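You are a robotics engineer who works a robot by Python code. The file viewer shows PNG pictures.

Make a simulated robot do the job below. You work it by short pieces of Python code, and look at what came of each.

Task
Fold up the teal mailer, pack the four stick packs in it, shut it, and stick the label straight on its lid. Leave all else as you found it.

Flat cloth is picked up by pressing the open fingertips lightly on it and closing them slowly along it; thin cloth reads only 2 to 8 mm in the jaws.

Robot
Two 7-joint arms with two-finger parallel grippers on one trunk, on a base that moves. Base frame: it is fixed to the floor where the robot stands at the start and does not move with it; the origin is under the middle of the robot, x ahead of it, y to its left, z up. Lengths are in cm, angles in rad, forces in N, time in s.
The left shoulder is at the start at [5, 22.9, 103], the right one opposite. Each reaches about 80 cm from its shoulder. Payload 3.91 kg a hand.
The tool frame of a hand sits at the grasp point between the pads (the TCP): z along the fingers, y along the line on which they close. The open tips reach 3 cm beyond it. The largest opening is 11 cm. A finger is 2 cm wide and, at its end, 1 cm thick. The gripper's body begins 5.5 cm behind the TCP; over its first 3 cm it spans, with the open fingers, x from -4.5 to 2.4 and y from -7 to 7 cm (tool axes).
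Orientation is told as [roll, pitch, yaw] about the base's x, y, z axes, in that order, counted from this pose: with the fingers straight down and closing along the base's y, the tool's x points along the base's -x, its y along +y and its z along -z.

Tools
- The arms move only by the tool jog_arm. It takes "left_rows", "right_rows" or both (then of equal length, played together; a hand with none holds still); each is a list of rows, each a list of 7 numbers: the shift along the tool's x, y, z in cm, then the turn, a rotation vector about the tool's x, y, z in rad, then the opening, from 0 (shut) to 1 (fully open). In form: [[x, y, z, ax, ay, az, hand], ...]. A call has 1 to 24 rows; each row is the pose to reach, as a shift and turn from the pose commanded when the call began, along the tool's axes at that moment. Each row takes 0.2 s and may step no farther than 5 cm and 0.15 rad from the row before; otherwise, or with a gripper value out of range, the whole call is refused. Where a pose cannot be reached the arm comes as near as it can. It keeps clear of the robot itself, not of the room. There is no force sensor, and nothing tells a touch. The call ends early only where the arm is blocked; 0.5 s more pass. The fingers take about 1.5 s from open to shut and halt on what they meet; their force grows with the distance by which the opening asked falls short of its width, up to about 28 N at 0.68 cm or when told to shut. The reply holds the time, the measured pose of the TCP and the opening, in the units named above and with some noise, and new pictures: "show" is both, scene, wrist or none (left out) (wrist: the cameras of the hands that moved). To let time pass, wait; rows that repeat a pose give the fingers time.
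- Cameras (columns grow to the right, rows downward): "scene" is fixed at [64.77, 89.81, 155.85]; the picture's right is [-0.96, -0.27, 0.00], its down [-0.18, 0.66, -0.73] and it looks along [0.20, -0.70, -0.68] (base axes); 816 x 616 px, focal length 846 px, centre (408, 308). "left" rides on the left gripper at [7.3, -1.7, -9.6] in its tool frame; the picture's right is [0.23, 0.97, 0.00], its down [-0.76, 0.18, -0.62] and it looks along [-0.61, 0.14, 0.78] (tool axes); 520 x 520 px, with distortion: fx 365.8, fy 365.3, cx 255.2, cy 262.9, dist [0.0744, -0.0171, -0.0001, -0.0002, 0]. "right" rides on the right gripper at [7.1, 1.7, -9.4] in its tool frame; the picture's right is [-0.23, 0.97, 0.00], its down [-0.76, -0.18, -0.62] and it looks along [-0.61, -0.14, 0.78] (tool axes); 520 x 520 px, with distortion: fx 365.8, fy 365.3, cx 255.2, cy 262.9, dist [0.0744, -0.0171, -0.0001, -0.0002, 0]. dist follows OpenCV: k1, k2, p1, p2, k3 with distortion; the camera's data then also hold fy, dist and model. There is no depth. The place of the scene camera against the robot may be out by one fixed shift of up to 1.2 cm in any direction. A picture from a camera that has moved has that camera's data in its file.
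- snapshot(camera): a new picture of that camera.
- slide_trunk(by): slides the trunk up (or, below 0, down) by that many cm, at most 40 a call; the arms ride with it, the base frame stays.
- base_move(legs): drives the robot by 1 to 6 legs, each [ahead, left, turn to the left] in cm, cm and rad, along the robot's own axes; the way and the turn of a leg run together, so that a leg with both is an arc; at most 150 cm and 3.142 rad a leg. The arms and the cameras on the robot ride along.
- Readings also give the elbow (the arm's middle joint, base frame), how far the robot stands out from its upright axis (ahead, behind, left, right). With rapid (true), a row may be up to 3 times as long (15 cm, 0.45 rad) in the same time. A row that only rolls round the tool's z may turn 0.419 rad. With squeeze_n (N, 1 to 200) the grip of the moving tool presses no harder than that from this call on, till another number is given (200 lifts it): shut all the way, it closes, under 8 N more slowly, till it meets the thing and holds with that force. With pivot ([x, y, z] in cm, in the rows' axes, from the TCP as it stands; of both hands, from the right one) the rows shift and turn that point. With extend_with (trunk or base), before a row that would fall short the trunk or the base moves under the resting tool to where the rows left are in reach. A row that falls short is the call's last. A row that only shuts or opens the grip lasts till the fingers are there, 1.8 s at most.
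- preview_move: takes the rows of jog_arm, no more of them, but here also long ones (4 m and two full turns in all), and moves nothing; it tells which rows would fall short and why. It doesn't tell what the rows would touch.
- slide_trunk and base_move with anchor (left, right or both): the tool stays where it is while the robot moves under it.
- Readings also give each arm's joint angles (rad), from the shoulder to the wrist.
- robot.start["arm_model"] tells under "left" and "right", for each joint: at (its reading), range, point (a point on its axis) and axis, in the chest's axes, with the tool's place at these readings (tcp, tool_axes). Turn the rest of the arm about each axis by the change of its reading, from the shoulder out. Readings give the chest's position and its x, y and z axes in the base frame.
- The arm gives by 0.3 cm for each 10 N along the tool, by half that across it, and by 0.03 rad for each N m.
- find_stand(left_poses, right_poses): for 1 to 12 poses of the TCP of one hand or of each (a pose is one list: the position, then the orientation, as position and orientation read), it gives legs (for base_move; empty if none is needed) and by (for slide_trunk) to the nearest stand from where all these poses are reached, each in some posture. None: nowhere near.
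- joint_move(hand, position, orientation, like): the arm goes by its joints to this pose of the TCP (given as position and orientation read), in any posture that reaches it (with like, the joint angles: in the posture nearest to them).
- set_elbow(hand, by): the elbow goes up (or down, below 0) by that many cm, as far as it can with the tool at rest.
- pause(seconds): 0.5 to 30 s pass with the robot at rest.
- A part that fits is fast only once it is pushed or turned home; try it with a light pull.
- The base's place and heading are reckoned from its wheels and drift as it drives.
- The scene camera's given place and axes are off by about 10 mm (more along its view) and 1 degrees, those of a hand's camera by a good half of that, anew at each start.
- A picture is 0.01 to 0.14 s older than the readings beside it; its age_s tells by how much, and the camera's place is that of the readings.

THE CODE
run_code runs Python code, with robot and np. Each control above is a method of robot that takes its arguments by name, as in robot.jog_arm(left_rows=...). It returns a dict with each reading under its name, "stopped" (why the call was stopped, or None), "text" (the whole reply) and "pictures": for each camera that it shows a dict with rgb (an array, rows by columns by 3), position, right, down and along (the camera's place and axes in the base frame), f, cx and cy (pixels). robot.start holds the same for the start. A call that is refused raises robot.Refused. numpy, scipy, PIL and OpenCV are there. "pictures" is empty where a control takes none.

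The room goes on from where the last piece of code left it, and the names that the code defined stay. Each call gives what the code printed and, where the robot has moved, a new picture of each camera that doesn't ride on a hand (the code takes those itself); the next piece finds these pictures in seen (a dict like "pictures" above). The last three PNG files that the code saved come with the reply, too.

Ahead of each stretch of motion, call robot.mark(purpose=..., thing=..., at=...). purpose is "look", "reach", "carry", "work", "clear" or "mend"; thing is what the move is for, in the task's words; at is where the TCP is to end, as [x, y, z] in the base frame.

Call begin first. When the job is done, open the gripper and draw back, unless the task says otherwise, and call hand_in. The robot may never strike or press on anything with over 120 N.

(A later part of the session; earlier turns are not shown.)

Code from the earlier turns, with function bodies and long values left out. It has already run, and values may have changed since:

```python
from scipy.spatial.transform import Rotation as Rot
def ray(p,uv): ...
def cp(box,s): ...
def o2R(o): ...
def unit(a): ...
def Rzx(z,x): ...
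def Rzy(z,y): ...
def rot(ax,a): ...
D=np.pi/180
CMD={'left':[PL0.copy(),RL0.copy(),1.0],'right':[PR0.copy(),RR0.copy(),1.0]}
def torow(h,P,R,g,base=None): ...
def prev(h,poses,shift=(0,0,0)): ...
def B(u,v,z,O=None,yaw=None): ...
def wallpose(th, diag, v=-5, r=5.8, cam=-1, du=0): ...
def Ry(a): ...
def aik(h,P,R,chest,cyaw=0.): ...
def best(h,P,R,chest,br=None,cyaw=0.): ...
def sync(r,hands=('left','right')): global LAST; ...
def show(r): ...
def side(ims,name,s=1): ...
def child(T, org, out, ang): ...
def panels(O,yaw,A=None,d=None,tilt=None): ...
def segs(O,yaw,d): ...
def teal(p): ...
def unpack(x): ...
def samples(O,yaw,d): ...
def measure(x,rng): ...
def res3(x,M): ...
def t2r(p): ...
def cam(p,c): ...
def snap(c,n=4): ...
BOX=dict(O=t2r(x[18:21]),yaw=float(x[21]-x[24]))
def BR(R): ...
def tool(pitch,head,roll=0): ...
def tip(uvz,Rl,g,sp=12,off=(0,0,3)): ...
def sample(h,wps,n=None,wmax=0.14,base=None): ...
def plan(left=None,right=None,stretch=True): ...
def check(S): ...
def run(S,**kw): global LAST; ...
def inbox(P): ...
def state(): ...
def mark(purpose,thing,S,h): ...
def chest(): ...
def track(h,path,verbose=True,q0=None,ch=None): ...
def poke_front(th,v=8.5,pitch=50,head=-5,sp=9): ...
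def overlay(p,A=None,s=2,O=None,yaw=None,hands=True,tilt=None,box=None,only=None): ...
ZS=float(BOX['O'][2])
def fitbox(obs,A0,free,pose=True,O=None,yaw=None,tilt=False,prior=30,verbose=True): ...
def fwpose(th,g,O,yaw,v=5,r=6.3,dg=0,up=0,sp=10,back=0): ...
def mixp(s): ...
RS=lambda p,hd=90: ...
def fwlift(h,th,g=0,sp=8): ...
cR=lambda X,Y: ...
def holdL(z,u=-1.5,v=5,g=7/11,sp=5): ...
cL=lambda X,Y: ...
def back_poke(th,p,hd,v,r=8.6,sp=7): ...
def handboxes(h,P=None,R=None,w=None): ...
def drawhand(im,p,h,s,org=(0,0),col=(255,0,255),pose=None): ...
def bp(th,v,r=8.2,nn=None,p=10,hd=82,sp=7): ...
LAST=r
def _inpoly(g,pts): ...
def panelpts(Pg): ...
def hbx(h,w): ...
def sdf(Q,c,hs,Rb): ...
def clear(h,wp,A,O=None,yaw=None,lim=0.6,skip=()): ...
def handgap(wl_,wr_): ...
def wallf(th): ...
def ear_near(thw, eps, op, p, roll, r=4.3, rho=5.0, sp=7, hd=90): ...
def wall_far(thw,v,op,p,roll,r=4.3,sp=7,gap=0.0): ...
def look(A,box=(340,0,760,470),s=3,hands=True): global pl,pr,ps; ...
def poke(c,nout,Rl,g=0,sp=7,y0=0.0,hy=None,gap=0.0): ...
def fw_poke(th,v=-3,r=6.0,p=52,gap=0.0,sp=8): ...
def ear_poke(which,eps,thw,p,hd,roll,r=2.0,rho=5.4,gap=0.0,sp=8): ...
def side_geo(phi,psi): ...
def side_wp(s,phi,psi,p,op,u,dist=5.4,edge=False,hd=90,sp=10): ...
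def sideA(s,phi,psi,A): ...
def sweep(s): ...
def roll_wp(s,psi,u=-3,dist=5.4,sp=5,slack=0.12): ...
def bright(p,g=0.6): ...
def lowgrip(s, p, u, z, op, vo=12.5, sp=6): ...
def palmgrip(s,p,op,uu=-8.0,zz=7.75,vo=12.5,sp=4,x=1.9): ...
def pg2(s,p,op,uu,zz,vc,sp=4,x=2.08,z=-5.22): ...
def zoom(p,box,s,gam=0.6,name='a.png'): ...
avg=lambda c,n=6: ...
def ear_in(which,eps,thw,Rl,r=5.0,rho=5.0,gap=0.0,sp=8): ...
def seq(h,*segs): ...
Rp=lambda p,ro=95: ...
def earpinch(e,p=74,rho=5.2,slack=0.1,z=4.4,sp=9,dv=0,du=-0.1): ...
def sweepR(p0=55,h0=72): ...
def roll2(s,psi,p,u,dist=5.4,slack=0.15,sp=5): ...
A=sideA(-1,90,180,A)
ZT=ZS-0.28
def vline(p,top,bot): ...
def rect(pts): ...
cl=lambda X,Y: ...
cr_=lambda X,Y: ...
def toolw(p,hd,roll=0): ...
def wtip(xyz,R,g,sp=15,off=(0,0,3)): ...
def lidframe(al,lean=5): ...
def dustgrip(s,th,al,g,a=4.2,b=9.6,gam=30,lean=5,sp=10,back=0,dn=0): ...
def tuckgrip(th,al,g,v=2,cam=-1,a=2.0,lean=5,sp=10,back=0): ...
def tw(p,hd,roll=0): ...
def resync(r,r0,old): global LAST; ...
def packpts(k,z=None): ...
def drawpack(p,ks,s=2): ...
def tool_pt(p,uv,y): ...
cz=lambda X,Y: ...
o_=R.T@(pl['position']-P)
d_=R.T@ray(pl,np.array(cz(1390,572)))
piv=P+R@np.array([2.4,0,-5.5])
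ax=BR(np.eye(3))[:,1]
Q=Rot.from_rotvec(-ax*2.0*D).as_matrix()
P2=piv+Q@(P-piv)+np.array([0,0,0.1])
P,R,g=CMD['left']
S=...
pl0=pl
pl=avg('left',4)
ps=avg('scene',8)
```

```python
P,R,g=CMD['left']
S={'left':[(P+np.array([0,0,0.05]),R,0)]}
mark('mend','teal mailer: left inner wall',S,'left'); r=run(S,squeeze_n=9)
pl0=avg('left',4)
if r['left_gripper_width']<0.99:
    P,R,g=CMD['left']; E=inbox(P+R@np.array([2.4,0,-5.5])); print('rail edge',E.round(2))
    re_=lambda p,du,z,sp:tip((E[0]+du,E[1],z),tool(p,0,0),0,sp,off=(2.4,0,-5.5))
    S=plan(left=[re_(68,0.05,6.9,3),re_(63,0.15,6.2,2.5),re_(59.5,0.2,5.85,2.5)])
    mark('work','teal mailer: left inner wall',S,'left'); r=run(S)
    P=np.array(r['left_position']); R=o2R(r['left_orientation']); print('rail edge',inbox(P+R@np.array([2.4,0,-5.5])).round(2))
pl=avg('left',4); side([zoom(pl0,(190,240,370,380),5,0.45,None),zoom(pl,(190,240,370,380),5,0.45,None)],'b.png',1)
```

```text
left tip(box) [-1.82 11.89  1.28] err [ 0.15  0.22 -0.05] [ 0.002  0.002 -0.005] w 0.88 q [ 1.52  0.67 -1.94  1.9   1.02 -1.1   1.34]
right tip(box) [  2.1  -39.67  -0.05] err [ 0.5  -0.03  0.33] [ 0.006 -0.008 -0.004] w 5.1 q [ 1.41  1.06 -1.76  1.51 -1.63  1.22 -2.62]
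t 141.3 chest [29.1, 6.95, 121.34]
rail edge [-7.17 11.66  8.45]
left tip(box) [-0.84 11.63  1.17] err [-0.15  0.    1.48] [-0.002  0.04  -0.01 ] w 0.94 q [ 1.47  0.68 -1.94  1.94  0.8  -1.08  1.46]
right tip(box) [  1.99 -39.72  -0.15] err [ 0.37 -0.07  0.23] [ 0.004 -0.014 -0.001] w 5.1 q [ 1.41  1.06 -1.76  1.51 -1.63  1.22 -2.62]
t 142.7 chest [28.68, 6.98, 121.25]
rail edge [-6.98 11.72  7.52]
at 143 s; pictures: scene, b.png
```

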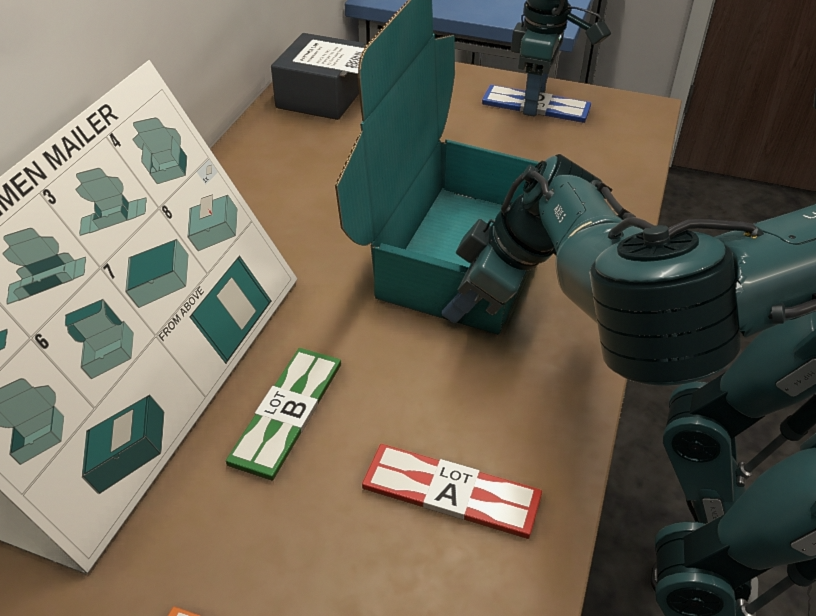

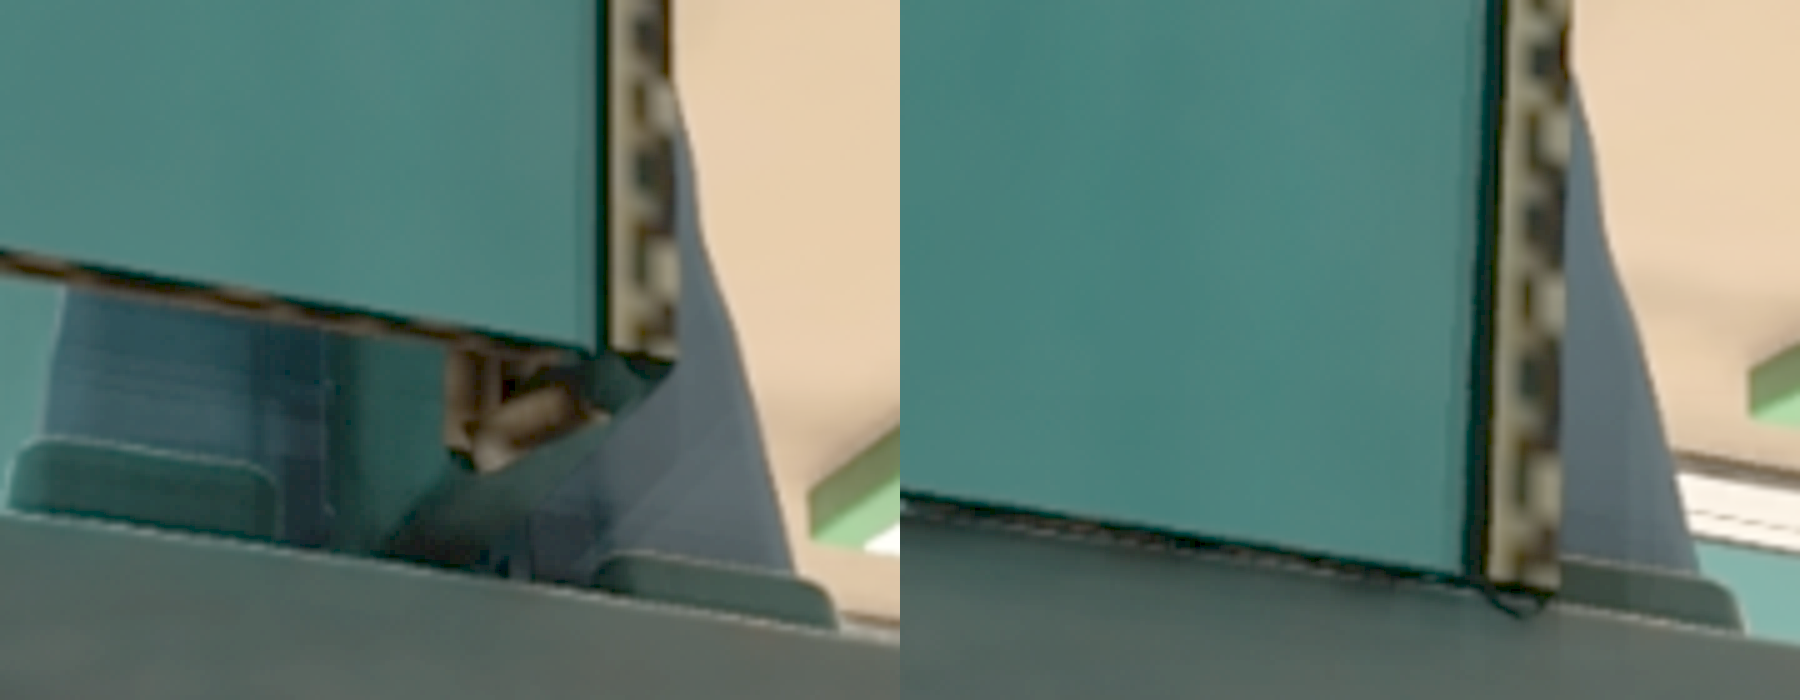

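```python
P,R,g=CMD['left']; Rm=Rot.from_rotvec(BR(np.eye(3))[:,1]*2.0*D).as_matrix()@R
S={'left':[(P,R,1.8/11),(P+np.array([0,0,0.6]),R,2.8/11),(P+np.array([0,0,1.5]),Rm,2.8/11),(P+np.array([-0.3,0,2.6]),Rm,2.8/11)]}
mark('clear','teal mailer: left inner wall',S,'left'); r=run(S,squeeze_n=200)
pl0=pl; pl=avg('left',4); side([zoom(pl,(190,200,370,380),5,0.45,None)],'b.png',1)
ps=avg('scene',8); zoom(ps,(345,130,565,345),5,0.65,'a.png')
```

```text
left tip(box) [-0.78 11.77  2.43] err [0.21 0.13 0.14] [-0.002  0.003 -0.007] w 2.85 q [ 1.53  0.69 -1.96  1.97  0.84 -1.09  1.46]
right tip(box) [  2.19 -39.68  -0.13] err [ 0.58 -0.05  0.25] [ 0.007 -0.01  -0.003] w 5.1 q [ 1.45  1.06 -1.8   1.52 -1.61  1.22 -2.62]
t 144.1 chest [29.12, 6.99, 120.86]
at 144 s; pictures: scene, b.png, a.png
```

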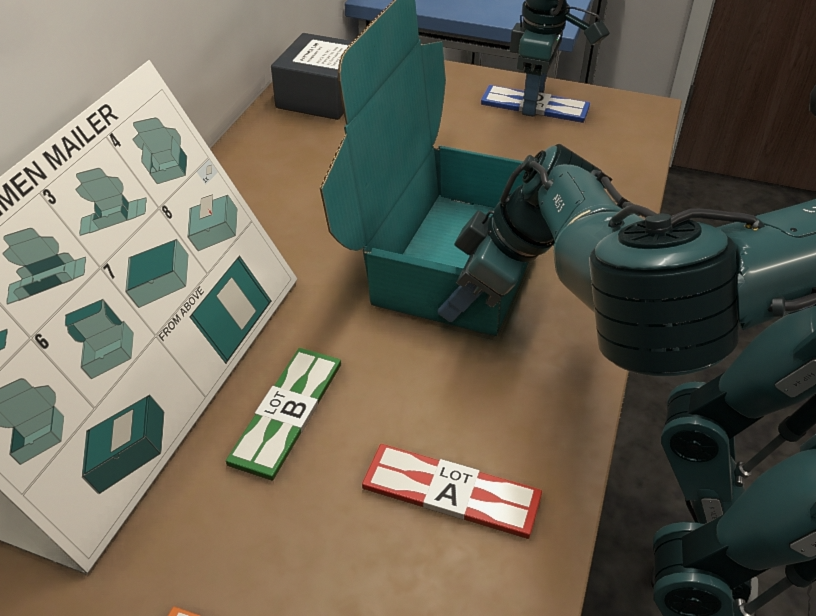

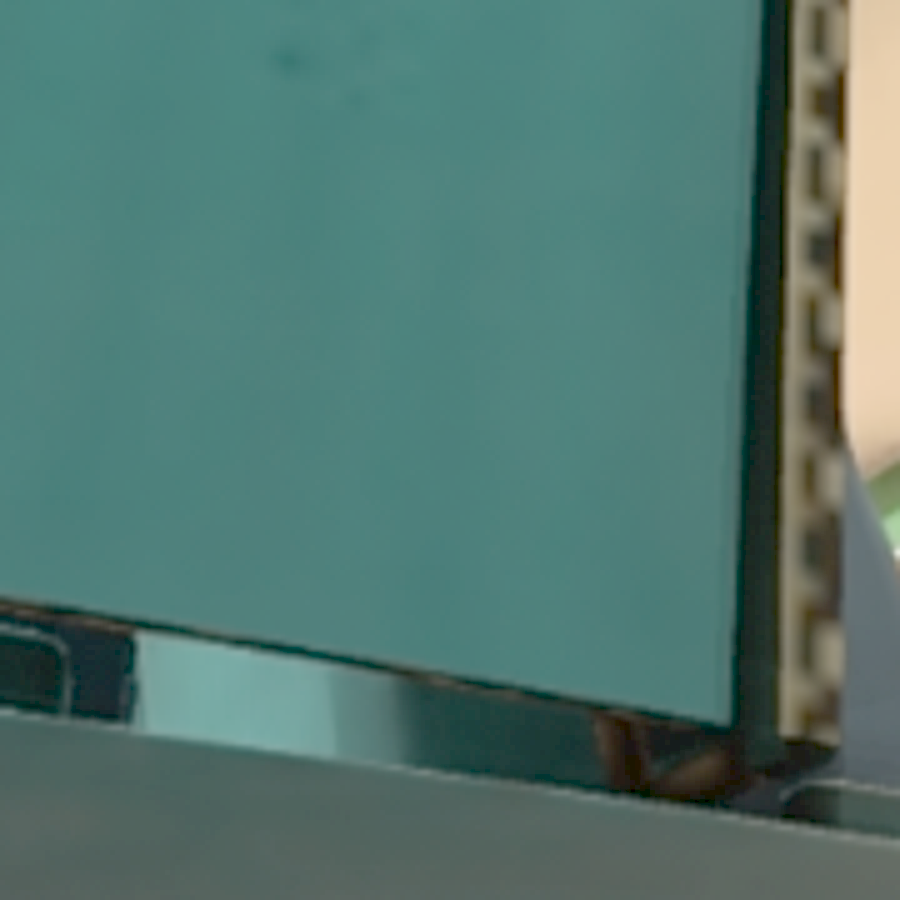

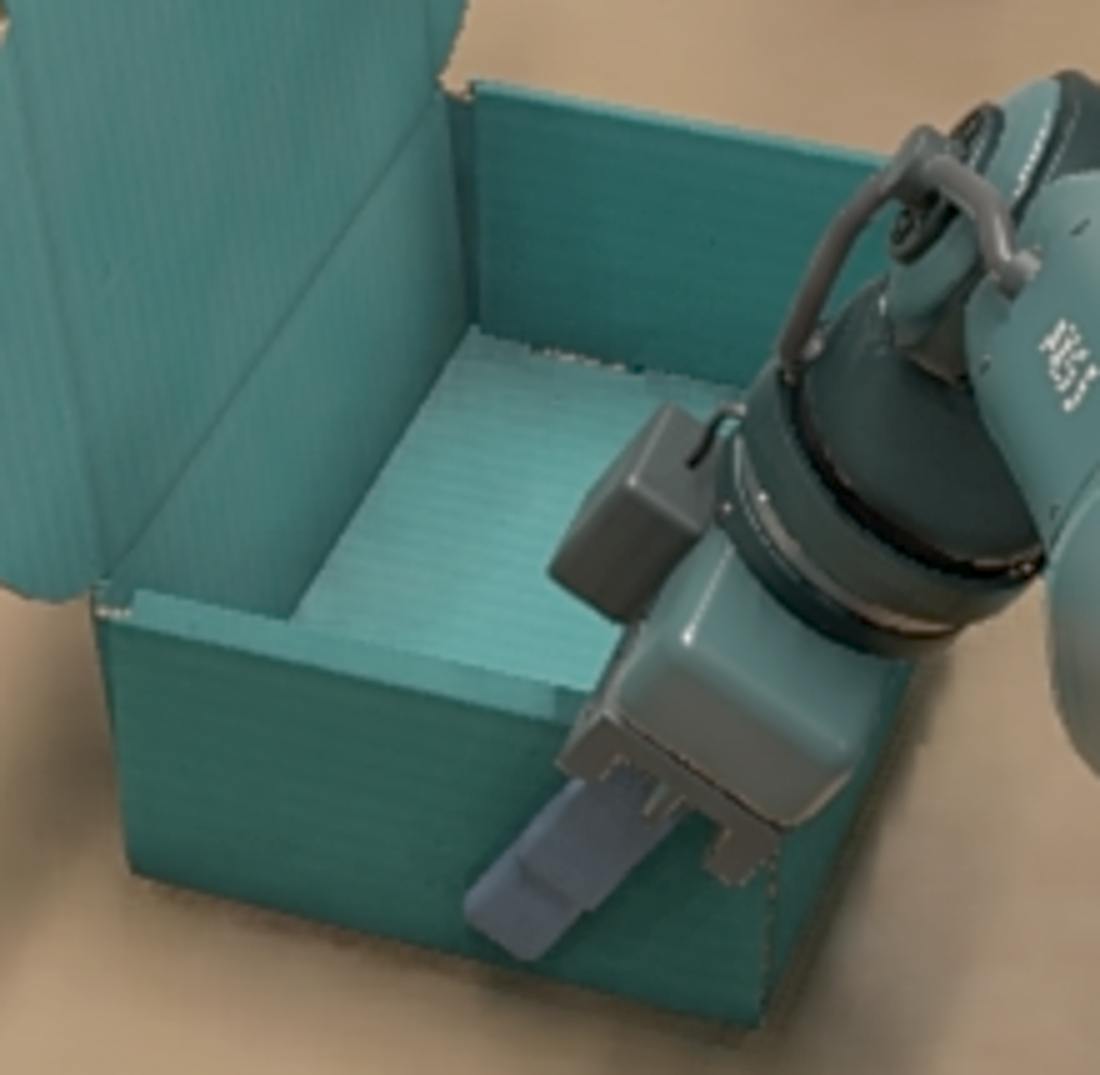

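```python
c5=cp((345,130),5)
obs=[(ps,'fl',(7.8,12.2,-0.2),c5(131,872)),(ps,'fl',(-7.8,12.2,-0.2),c5(760,1027)),(ps,'oL',(7.7,-7.8,-0.14),c5(112,620)),(ps,'fl',(7.56,-11.5),c5(470,325)),(ps,'oR',(7.85,7.37,0.3),c5(477,82)),(ps,'fl',(2.5,-11.3),c5(642,370))]
o,y,A1,tl=fitbox(obs,A,[],tilt=True)
P=np.array(LAST['left_position']); R=o2R(LAST['left_orientation']); W,T,Pg=panels(o,y,A1,tilt=tl); Rf=T['fl'][0]
print('tip in box',(Rf.T@(P+R@[0,0,3]-o)).round(2),'z axis',(Rf.T@R[:,2]).round(3),'y',(Rf.T@R[:,1]).round(3),[(x-[0,0,ZS]).round(2) for x in W['fl']])
BOX['O']=np.array([o[0],o[1]-0.9,ZS]); BOX['yaw']=y
for u,p,hd,ro in ((3.6,55,90,90),(3.6,62,80,100),(4.0,60,75,105),(3.8,65,90,90)):
    w=tip((u,11.5,7.8),tool(p,hd,ro),0,off=(0,1.0*0,3.0))
    print(u,p,hd,ro,clear('right',w,A,lim=1.5,skip=('oL','sL','iL','eBL','eFL')),handgap(CMD['left'],w),best('right',w[0],w[1],LAST['chest position']))
```

```text
O [79.28  9.17 86.28] yaw -0.080 {} tilt [0.2 2.2] res [0.7 0.4 0.3 0.8 0.5 0.6]
tip in box [-2.1  11.56  2.27] z axis [ 0.508 -0.005 -0.861] y [ 0.002  1.    -0.005] [array([70.65, -2.24,  0.29]), array([85.98, -3.47, -0.29]), array([87.92, 20.59, -0.21]), array([72.58, 21.82,  0.37])]
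3.6 55 90 90 hous/Ld 0.6 (2.2, 'Lwrist/Rcam')  0.50[0.0,2.4]  0.50[0.0,2.5]
3.6 62 80 100 hous/Ld 1.0 (0.9, 'Lwrist/Rcam')  0.46[0.1,2.5]  0.46[0.1,2.5]
4.0 60 75 105 rail/Ld 1.3, hous/Ld 0.9, rail/dL 1.4 (1.4, 'Lwrist/Rcam')  0.48[0.0,2.5]  0.48[0.0,2.5]
3.8 65 90 90 hous/Ld 0.5, hous/Tk 1.1, hous/dL 1.1 (1.5, 'Lwrist/Rcam')  0.39[0.1,2.4]  0.39[0.1,2.5]
at 144 s; pictures: none, as the robot has not moved
```

```python
P,R,g=CMD['left']; piv=np.array([87.9,20.6,ZT]); Q=Rot.from_rotvec(-BR(np.eye(3))[:,1]*2.1*D).as_matrix()
P1=piv+Q@(P-piv)+np.array([0,0,-0.15]); wl=[(P1,Q@R,g,3,0.3),(P1,Q@R,0,3,0.6)]
def press_wp(s,u,v,z,Rl,sp=6): return tip((u,v,z+0.35),Rl,0,sp,off=(0,-0.7,2.7))
Rp_=tool(52,90,90)
P,R,g=CMD['right']
wr=[(P,R,6.6/11,5),(P+np.array([0,0,4]),R,6.6/11,14),tip((2,-18,12.5),tool(72,90,90),2/11,22),tip((3,0,12),tool(56,90,90),0,22),press_wp(1,3.3,10.6,9.8,Rp_,16)]
S=plan(left=wl,right=wr,stretch=False); t=check(S); assert 'every row' in t; track('right',S['right'])
for w in S['right'][4:]: print(inbox(w[0]+w[1]@[0,0,3]).round(1),clear('right',w,A,lim=1.2),handgap(S['left'][-1],w))
mark('mend','teal mailer: left inner wall',S,'right'); r=run(S,squeeze_n=8)
A['Bk']=85; look(A,box=(320,0,620,350),s=4); pr=avg('right',4); side([overlay(pr,A).resize((900,900)),zoom(pr,(0,0,520,520),2,0.6,None).resize((900,900))],'b.png',1)
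```

```text
16 rows; every row is in reach
right min margin 0.39 at row 1/16 [ 1.5   1.06 -1.89  1.53 -1.59  1.19 -2.61] max step 0.10 end [ 1.6   0.13 -1.86  1.15 -1.    0.76 -2.28] psi 1.8
[  1.  -31.9   6.6]  (34.4, 'Lrail/Rrail')
[  1.3 -27.8   8.3]  (31.1, 'Lrail/Rrail')
[  1.6 -23.6  10.1]  (28.0, 'Lrail/Rrail')
[  1.9 -19.5  11.8]  (24.9, 'Lrail/Rtip+')
[  2.2 -15.2  12.4]  (21.1, 'Lrail/Rtip+')
[  2.4 -10.7  12.3]  (17.2, 'Lrail/Rtip+')
[ 2.7 -6.2 12.1]  (13.5, 'Lrail/Rtip+')
[ 2.9 -1.7 12. ]  (10.2, 'Lrail/Rtip+')
[ 3.1  1.9 11.7]  (8.0, 'Lrail/Rtip+')
[ 3.1  5.1 11.3]  (6.7, 'Lhous/Rtip+')
[ 3.2  8.2 10.8] hous/Ld 1.2 (5.9, 'Lwrist/Rcam')
[ 3.3 11.3 10.3] hous/Ld 1.1 (4.1, 'Lwrist/Rcam')
left tip(box) [-2.3  12.62  1.88] err [0.1  0.29 0.11] [0.002 0.002 0.002] w 0.9 q [ 1.49  0.69 -1.97  1.98  0.74 -1.09  1.52]
right tip(box) [ 3.98 11.49 11.03] err [0.68 0.09 0.67] [ 0.004 -0.004 -0.002] w 0.95 q [ 1.39  0.14 -1.5   1.12 -1.38  0.96 -2.2 ]
t 148.5 chest [29.2, 7.03, 121.53]
at 149 s; pictures: scene, a.png, b.png
```

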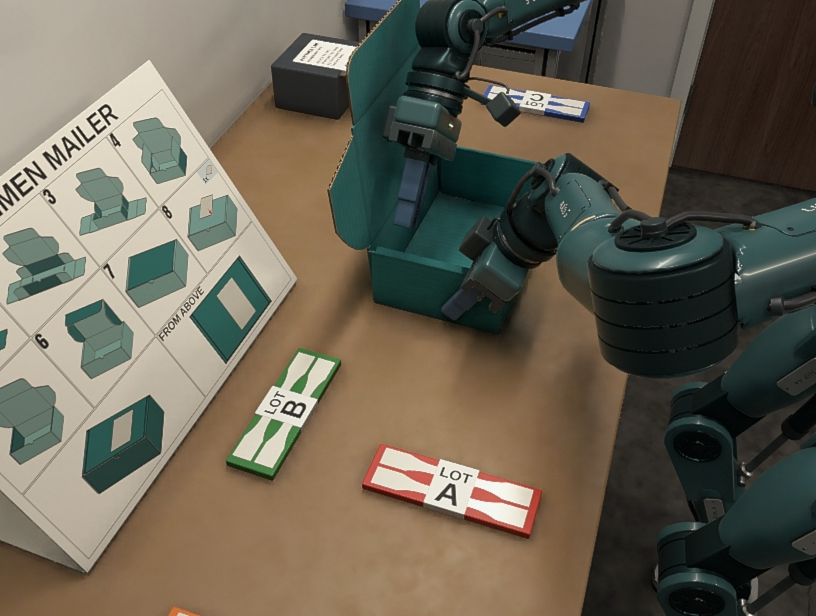

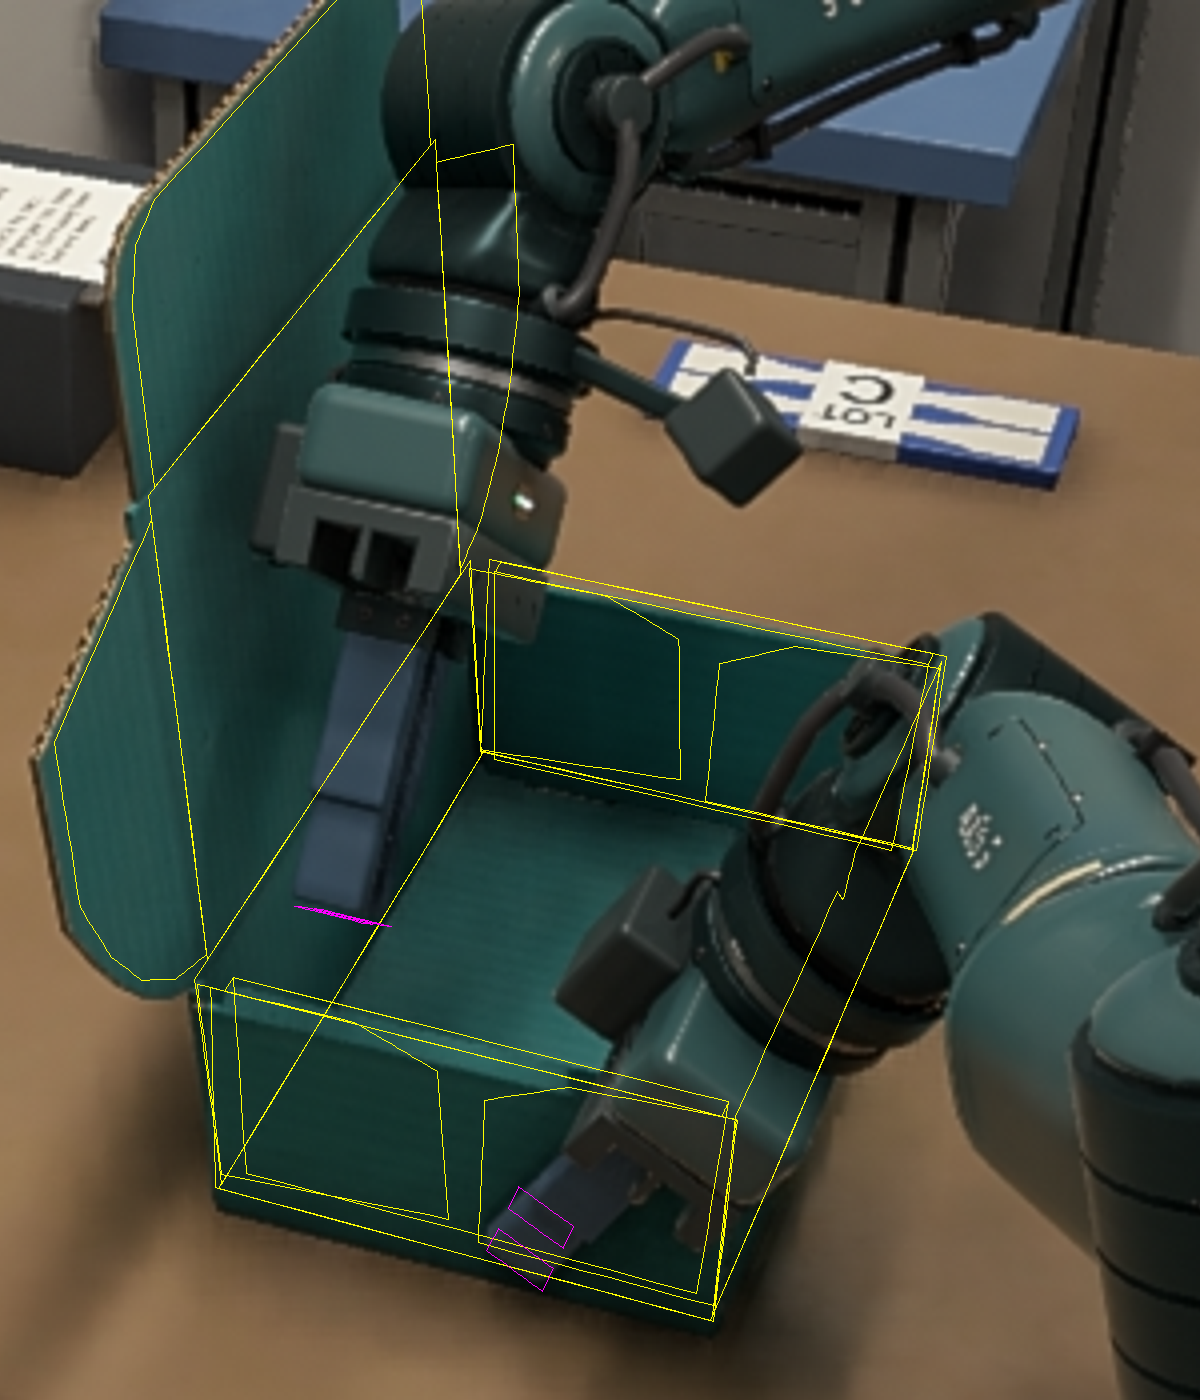

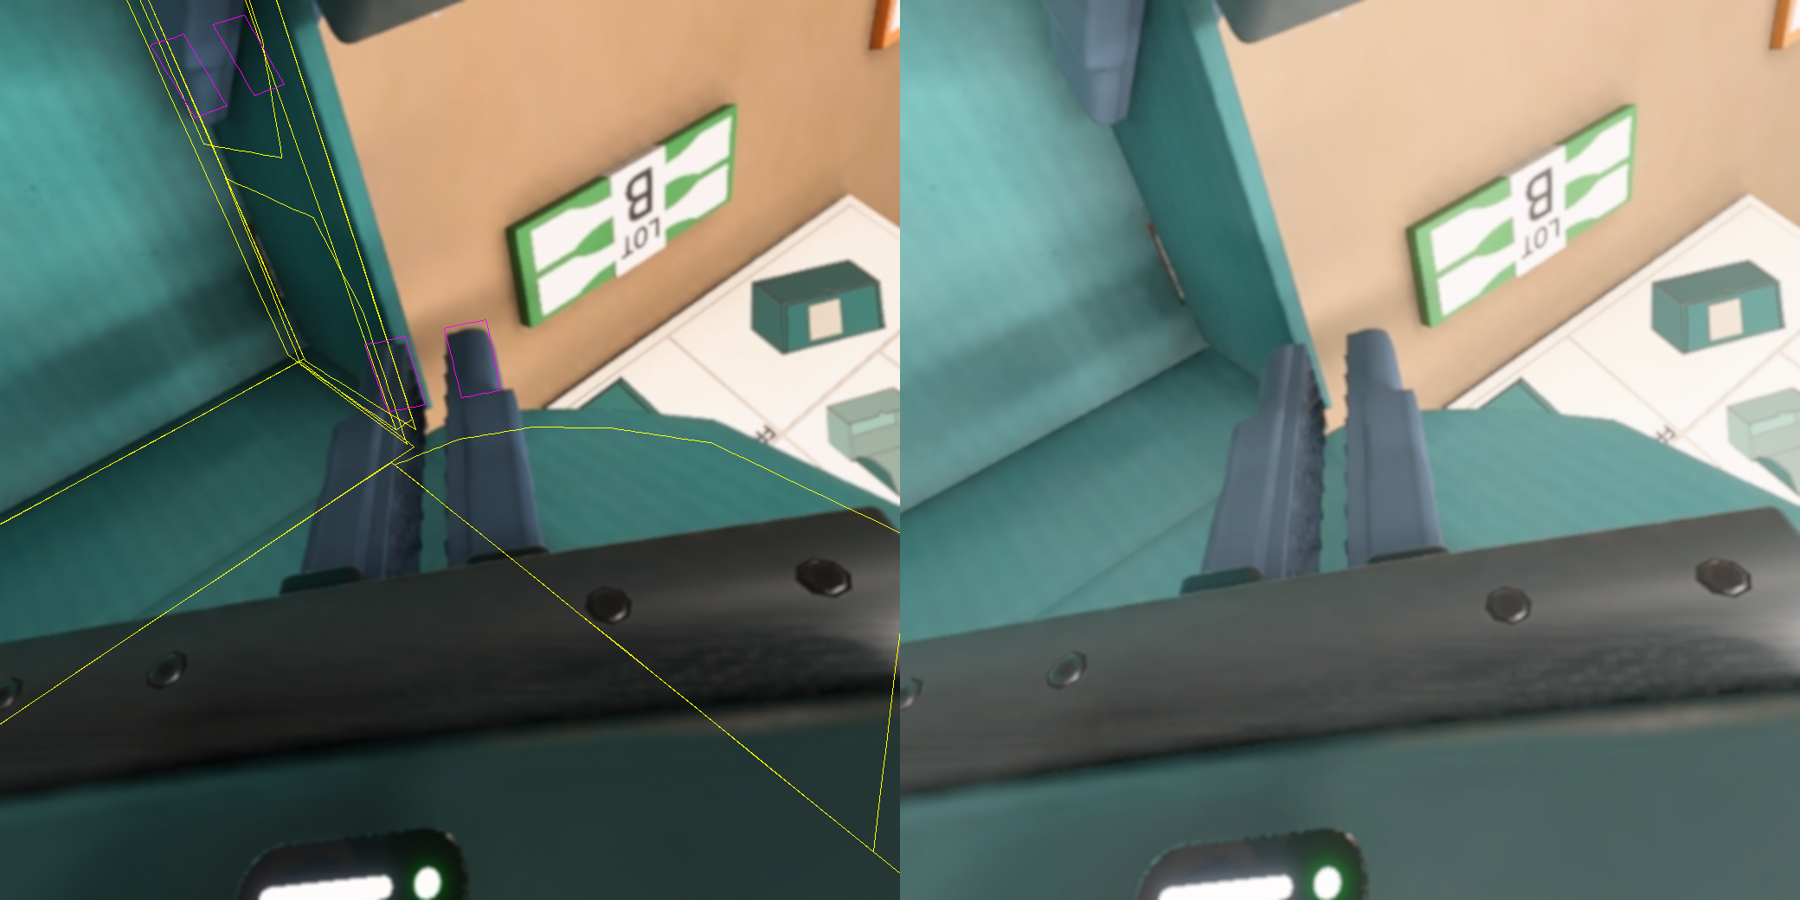

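```python
def free(h):
    CMD[h]=[np.array(LAST[h+'_position'],float),o2R(LAST[h+'_orientation']),CMD[h][2]]
free('right')
Pl=np.array(LAST['left_position']); Rl_=o2R(LAST['left_orientation'])
BOX['O']=BOX['O']+BR(np.eye(3))[:,1]*(inbox(Pl+Rl_@[0,0,3])[1]-11.76); print(BOX)
prA=pr; psA=avg('scene',6); plA=avg('left',4)
S=plan(right=[press_wp(1,3.5,11.6,8.5,Rp_,5),press_wp(1,3.5,11.6,6.7,Rp_,3)])
mark('work','teal mailer: left inner wall',S,'right'); r=run(S,squeeze_n=200)
P=np.array(r['right_position']); R=o2R(r['right_orientation']); print('contact',(inbox(P+R@[0,-0.7,2.7])-[0,0,0.35]).round(2))
pr=avg('right',4); pl=avg('left',4); ps=avg('scene',6)
side([zoom(prA,(110,90,290,260),5,0.55,None),zoom(pr,(110,90,290,260),5,0.55,None)],'a.png',1)
side([zoom(plA,(190,240,370,380),5,0.45,None),zoom(pl,(190,240,370,380),5,0.45,None)],'b.png',1)
side([zoom(psA,(320,170,440,320),7,0.6,None),zoom(ps,(320,170,440,320),7,0.6,None)],'c.png',1)
```

```text
{'O': array([79.351,  9.127, 86.24 ]), 'yaw': np.float64(-0.08014274895772379)}
left tip(box) [-2.23 11.55  1.8 ] err [0.15 0.08 0.02] [-0.001 -0.001  0.002] w 0.9 q [ 1.49  0.69 -1.97  1.98  0.74 -1.09  1.52]
right tip(box) [ 3.41 12.32  8.39] err [-0.11 -0.05  1.11] [ 0.017 -0.006 -0.004] w 0.02 q [ 1.36  0.09 -1.55  1.06 -1.36  0.89 -2.23]
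t 150.3 chest [28.99, 6.94, 121.36]
contact [ 3.41 11.58  7.83]
at 150 s; pictures: scene, a.png, b.png, c.png
```

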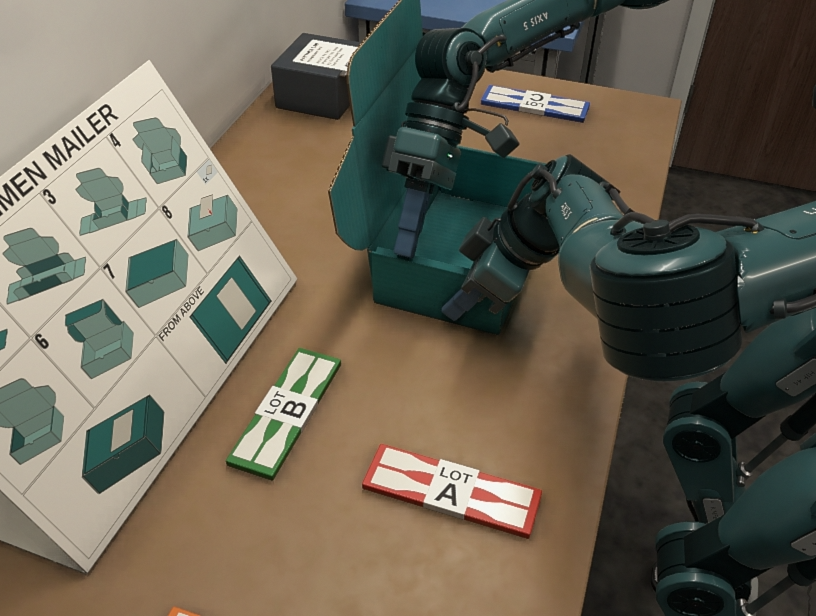

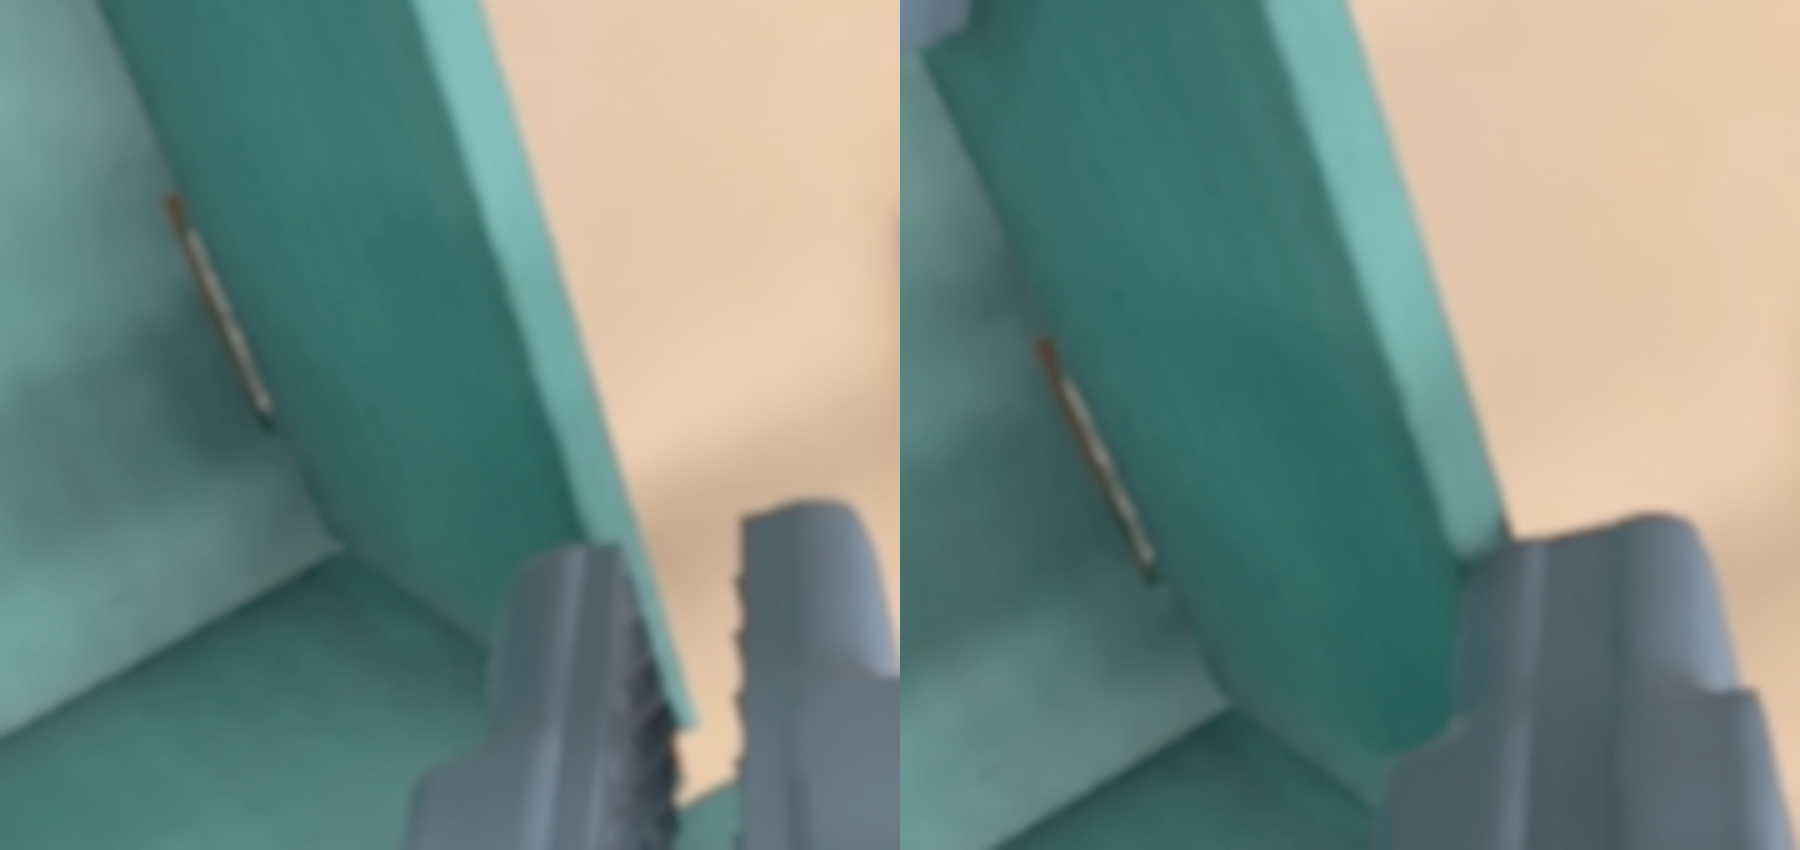

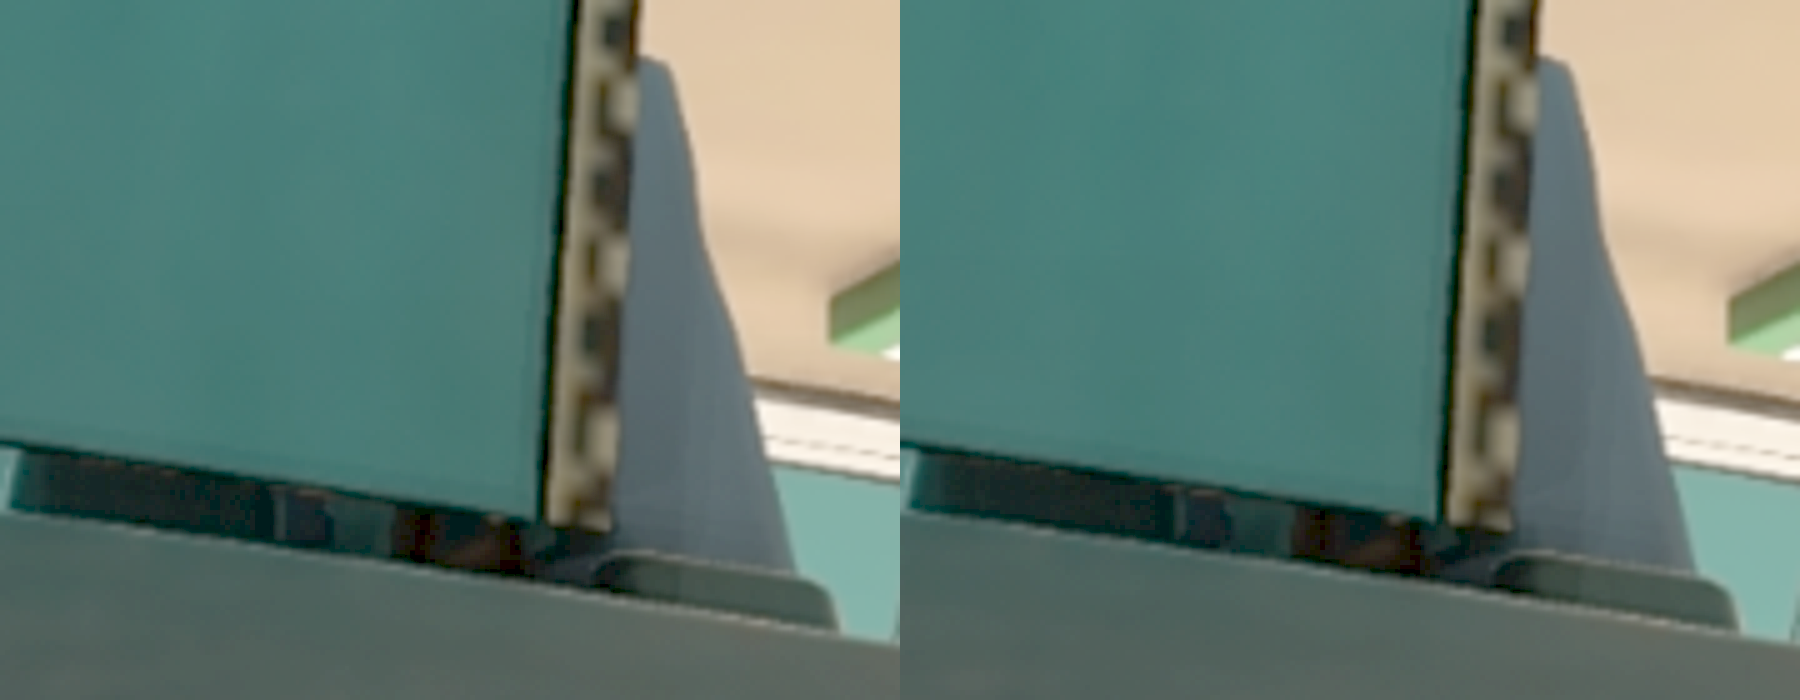

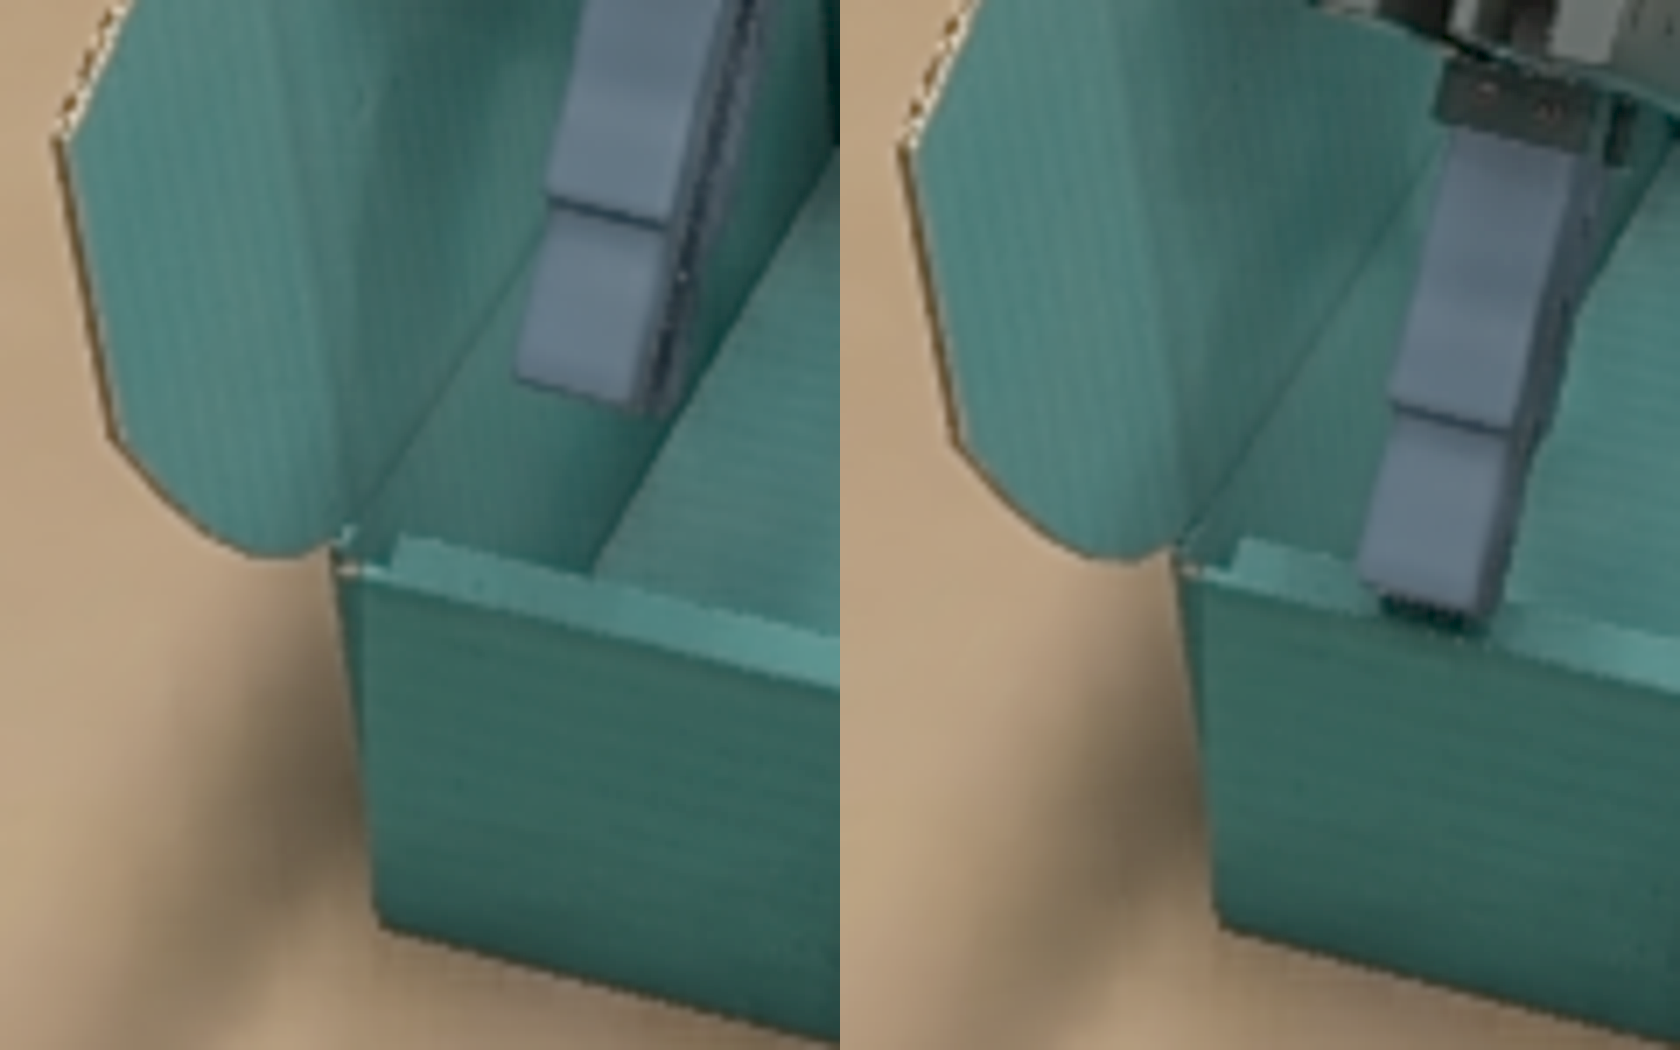

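```python
prA=pr; psA=ps; plA=pl
S=plan(right=[press_wp(1,3.5,11.1,6.3,Rp_,1.5)])
mark('work','teal mailer: left inner wall',S,'right'); r=run(S)
P=np.array(r['right_position']); R=o2R(r['right_orientation']); print('contact',(inbox(P+R@[0,-0.7,2.7])-[0,0,0.35]).round(2))
pr=avg('right',4); pl=avg('left',4); ps=avg('scene',6)
side([zoom(prA,(110,90,290,260),5,0.55,None),zoom(pr,(110,90,290,260),5,0.55,None)],'a.png',1)
side([zoom(plA,(190,240,370,380),5,0.45,None),zoom(pl,(190,240,370,380),5,0.45,None)],'b.png',1)
side([zoom(psA,(320,170,440,320),7,0.6,None),zoom(ps,(320,170,440,320),7,0.6,None)],'c.png',1)
```

```text
left tip(box) [-2.23 11.54  1.79] err [0.14 0.06 0.01] [ 0.003 -0.003  0.002] w 0.9 q [ 1.49  0.68 -1.97  1.98  0.74 -1.1   1.52]
right tip(box) [ 3.49 12.2   8.38] err [-0.01  0.3   1.48] [ 0.029 -0.012 -0.002] w 0.02 q [ 1.36  0.1  -1.55  1.08 -1.36  0.88 -2.24]
t 151.1 chest [29.01, 6.99, 121.36]
contact [ 3.49 11.47  7.82]
at 151 s; pictures: scene, a.png, b.png, c.png
```

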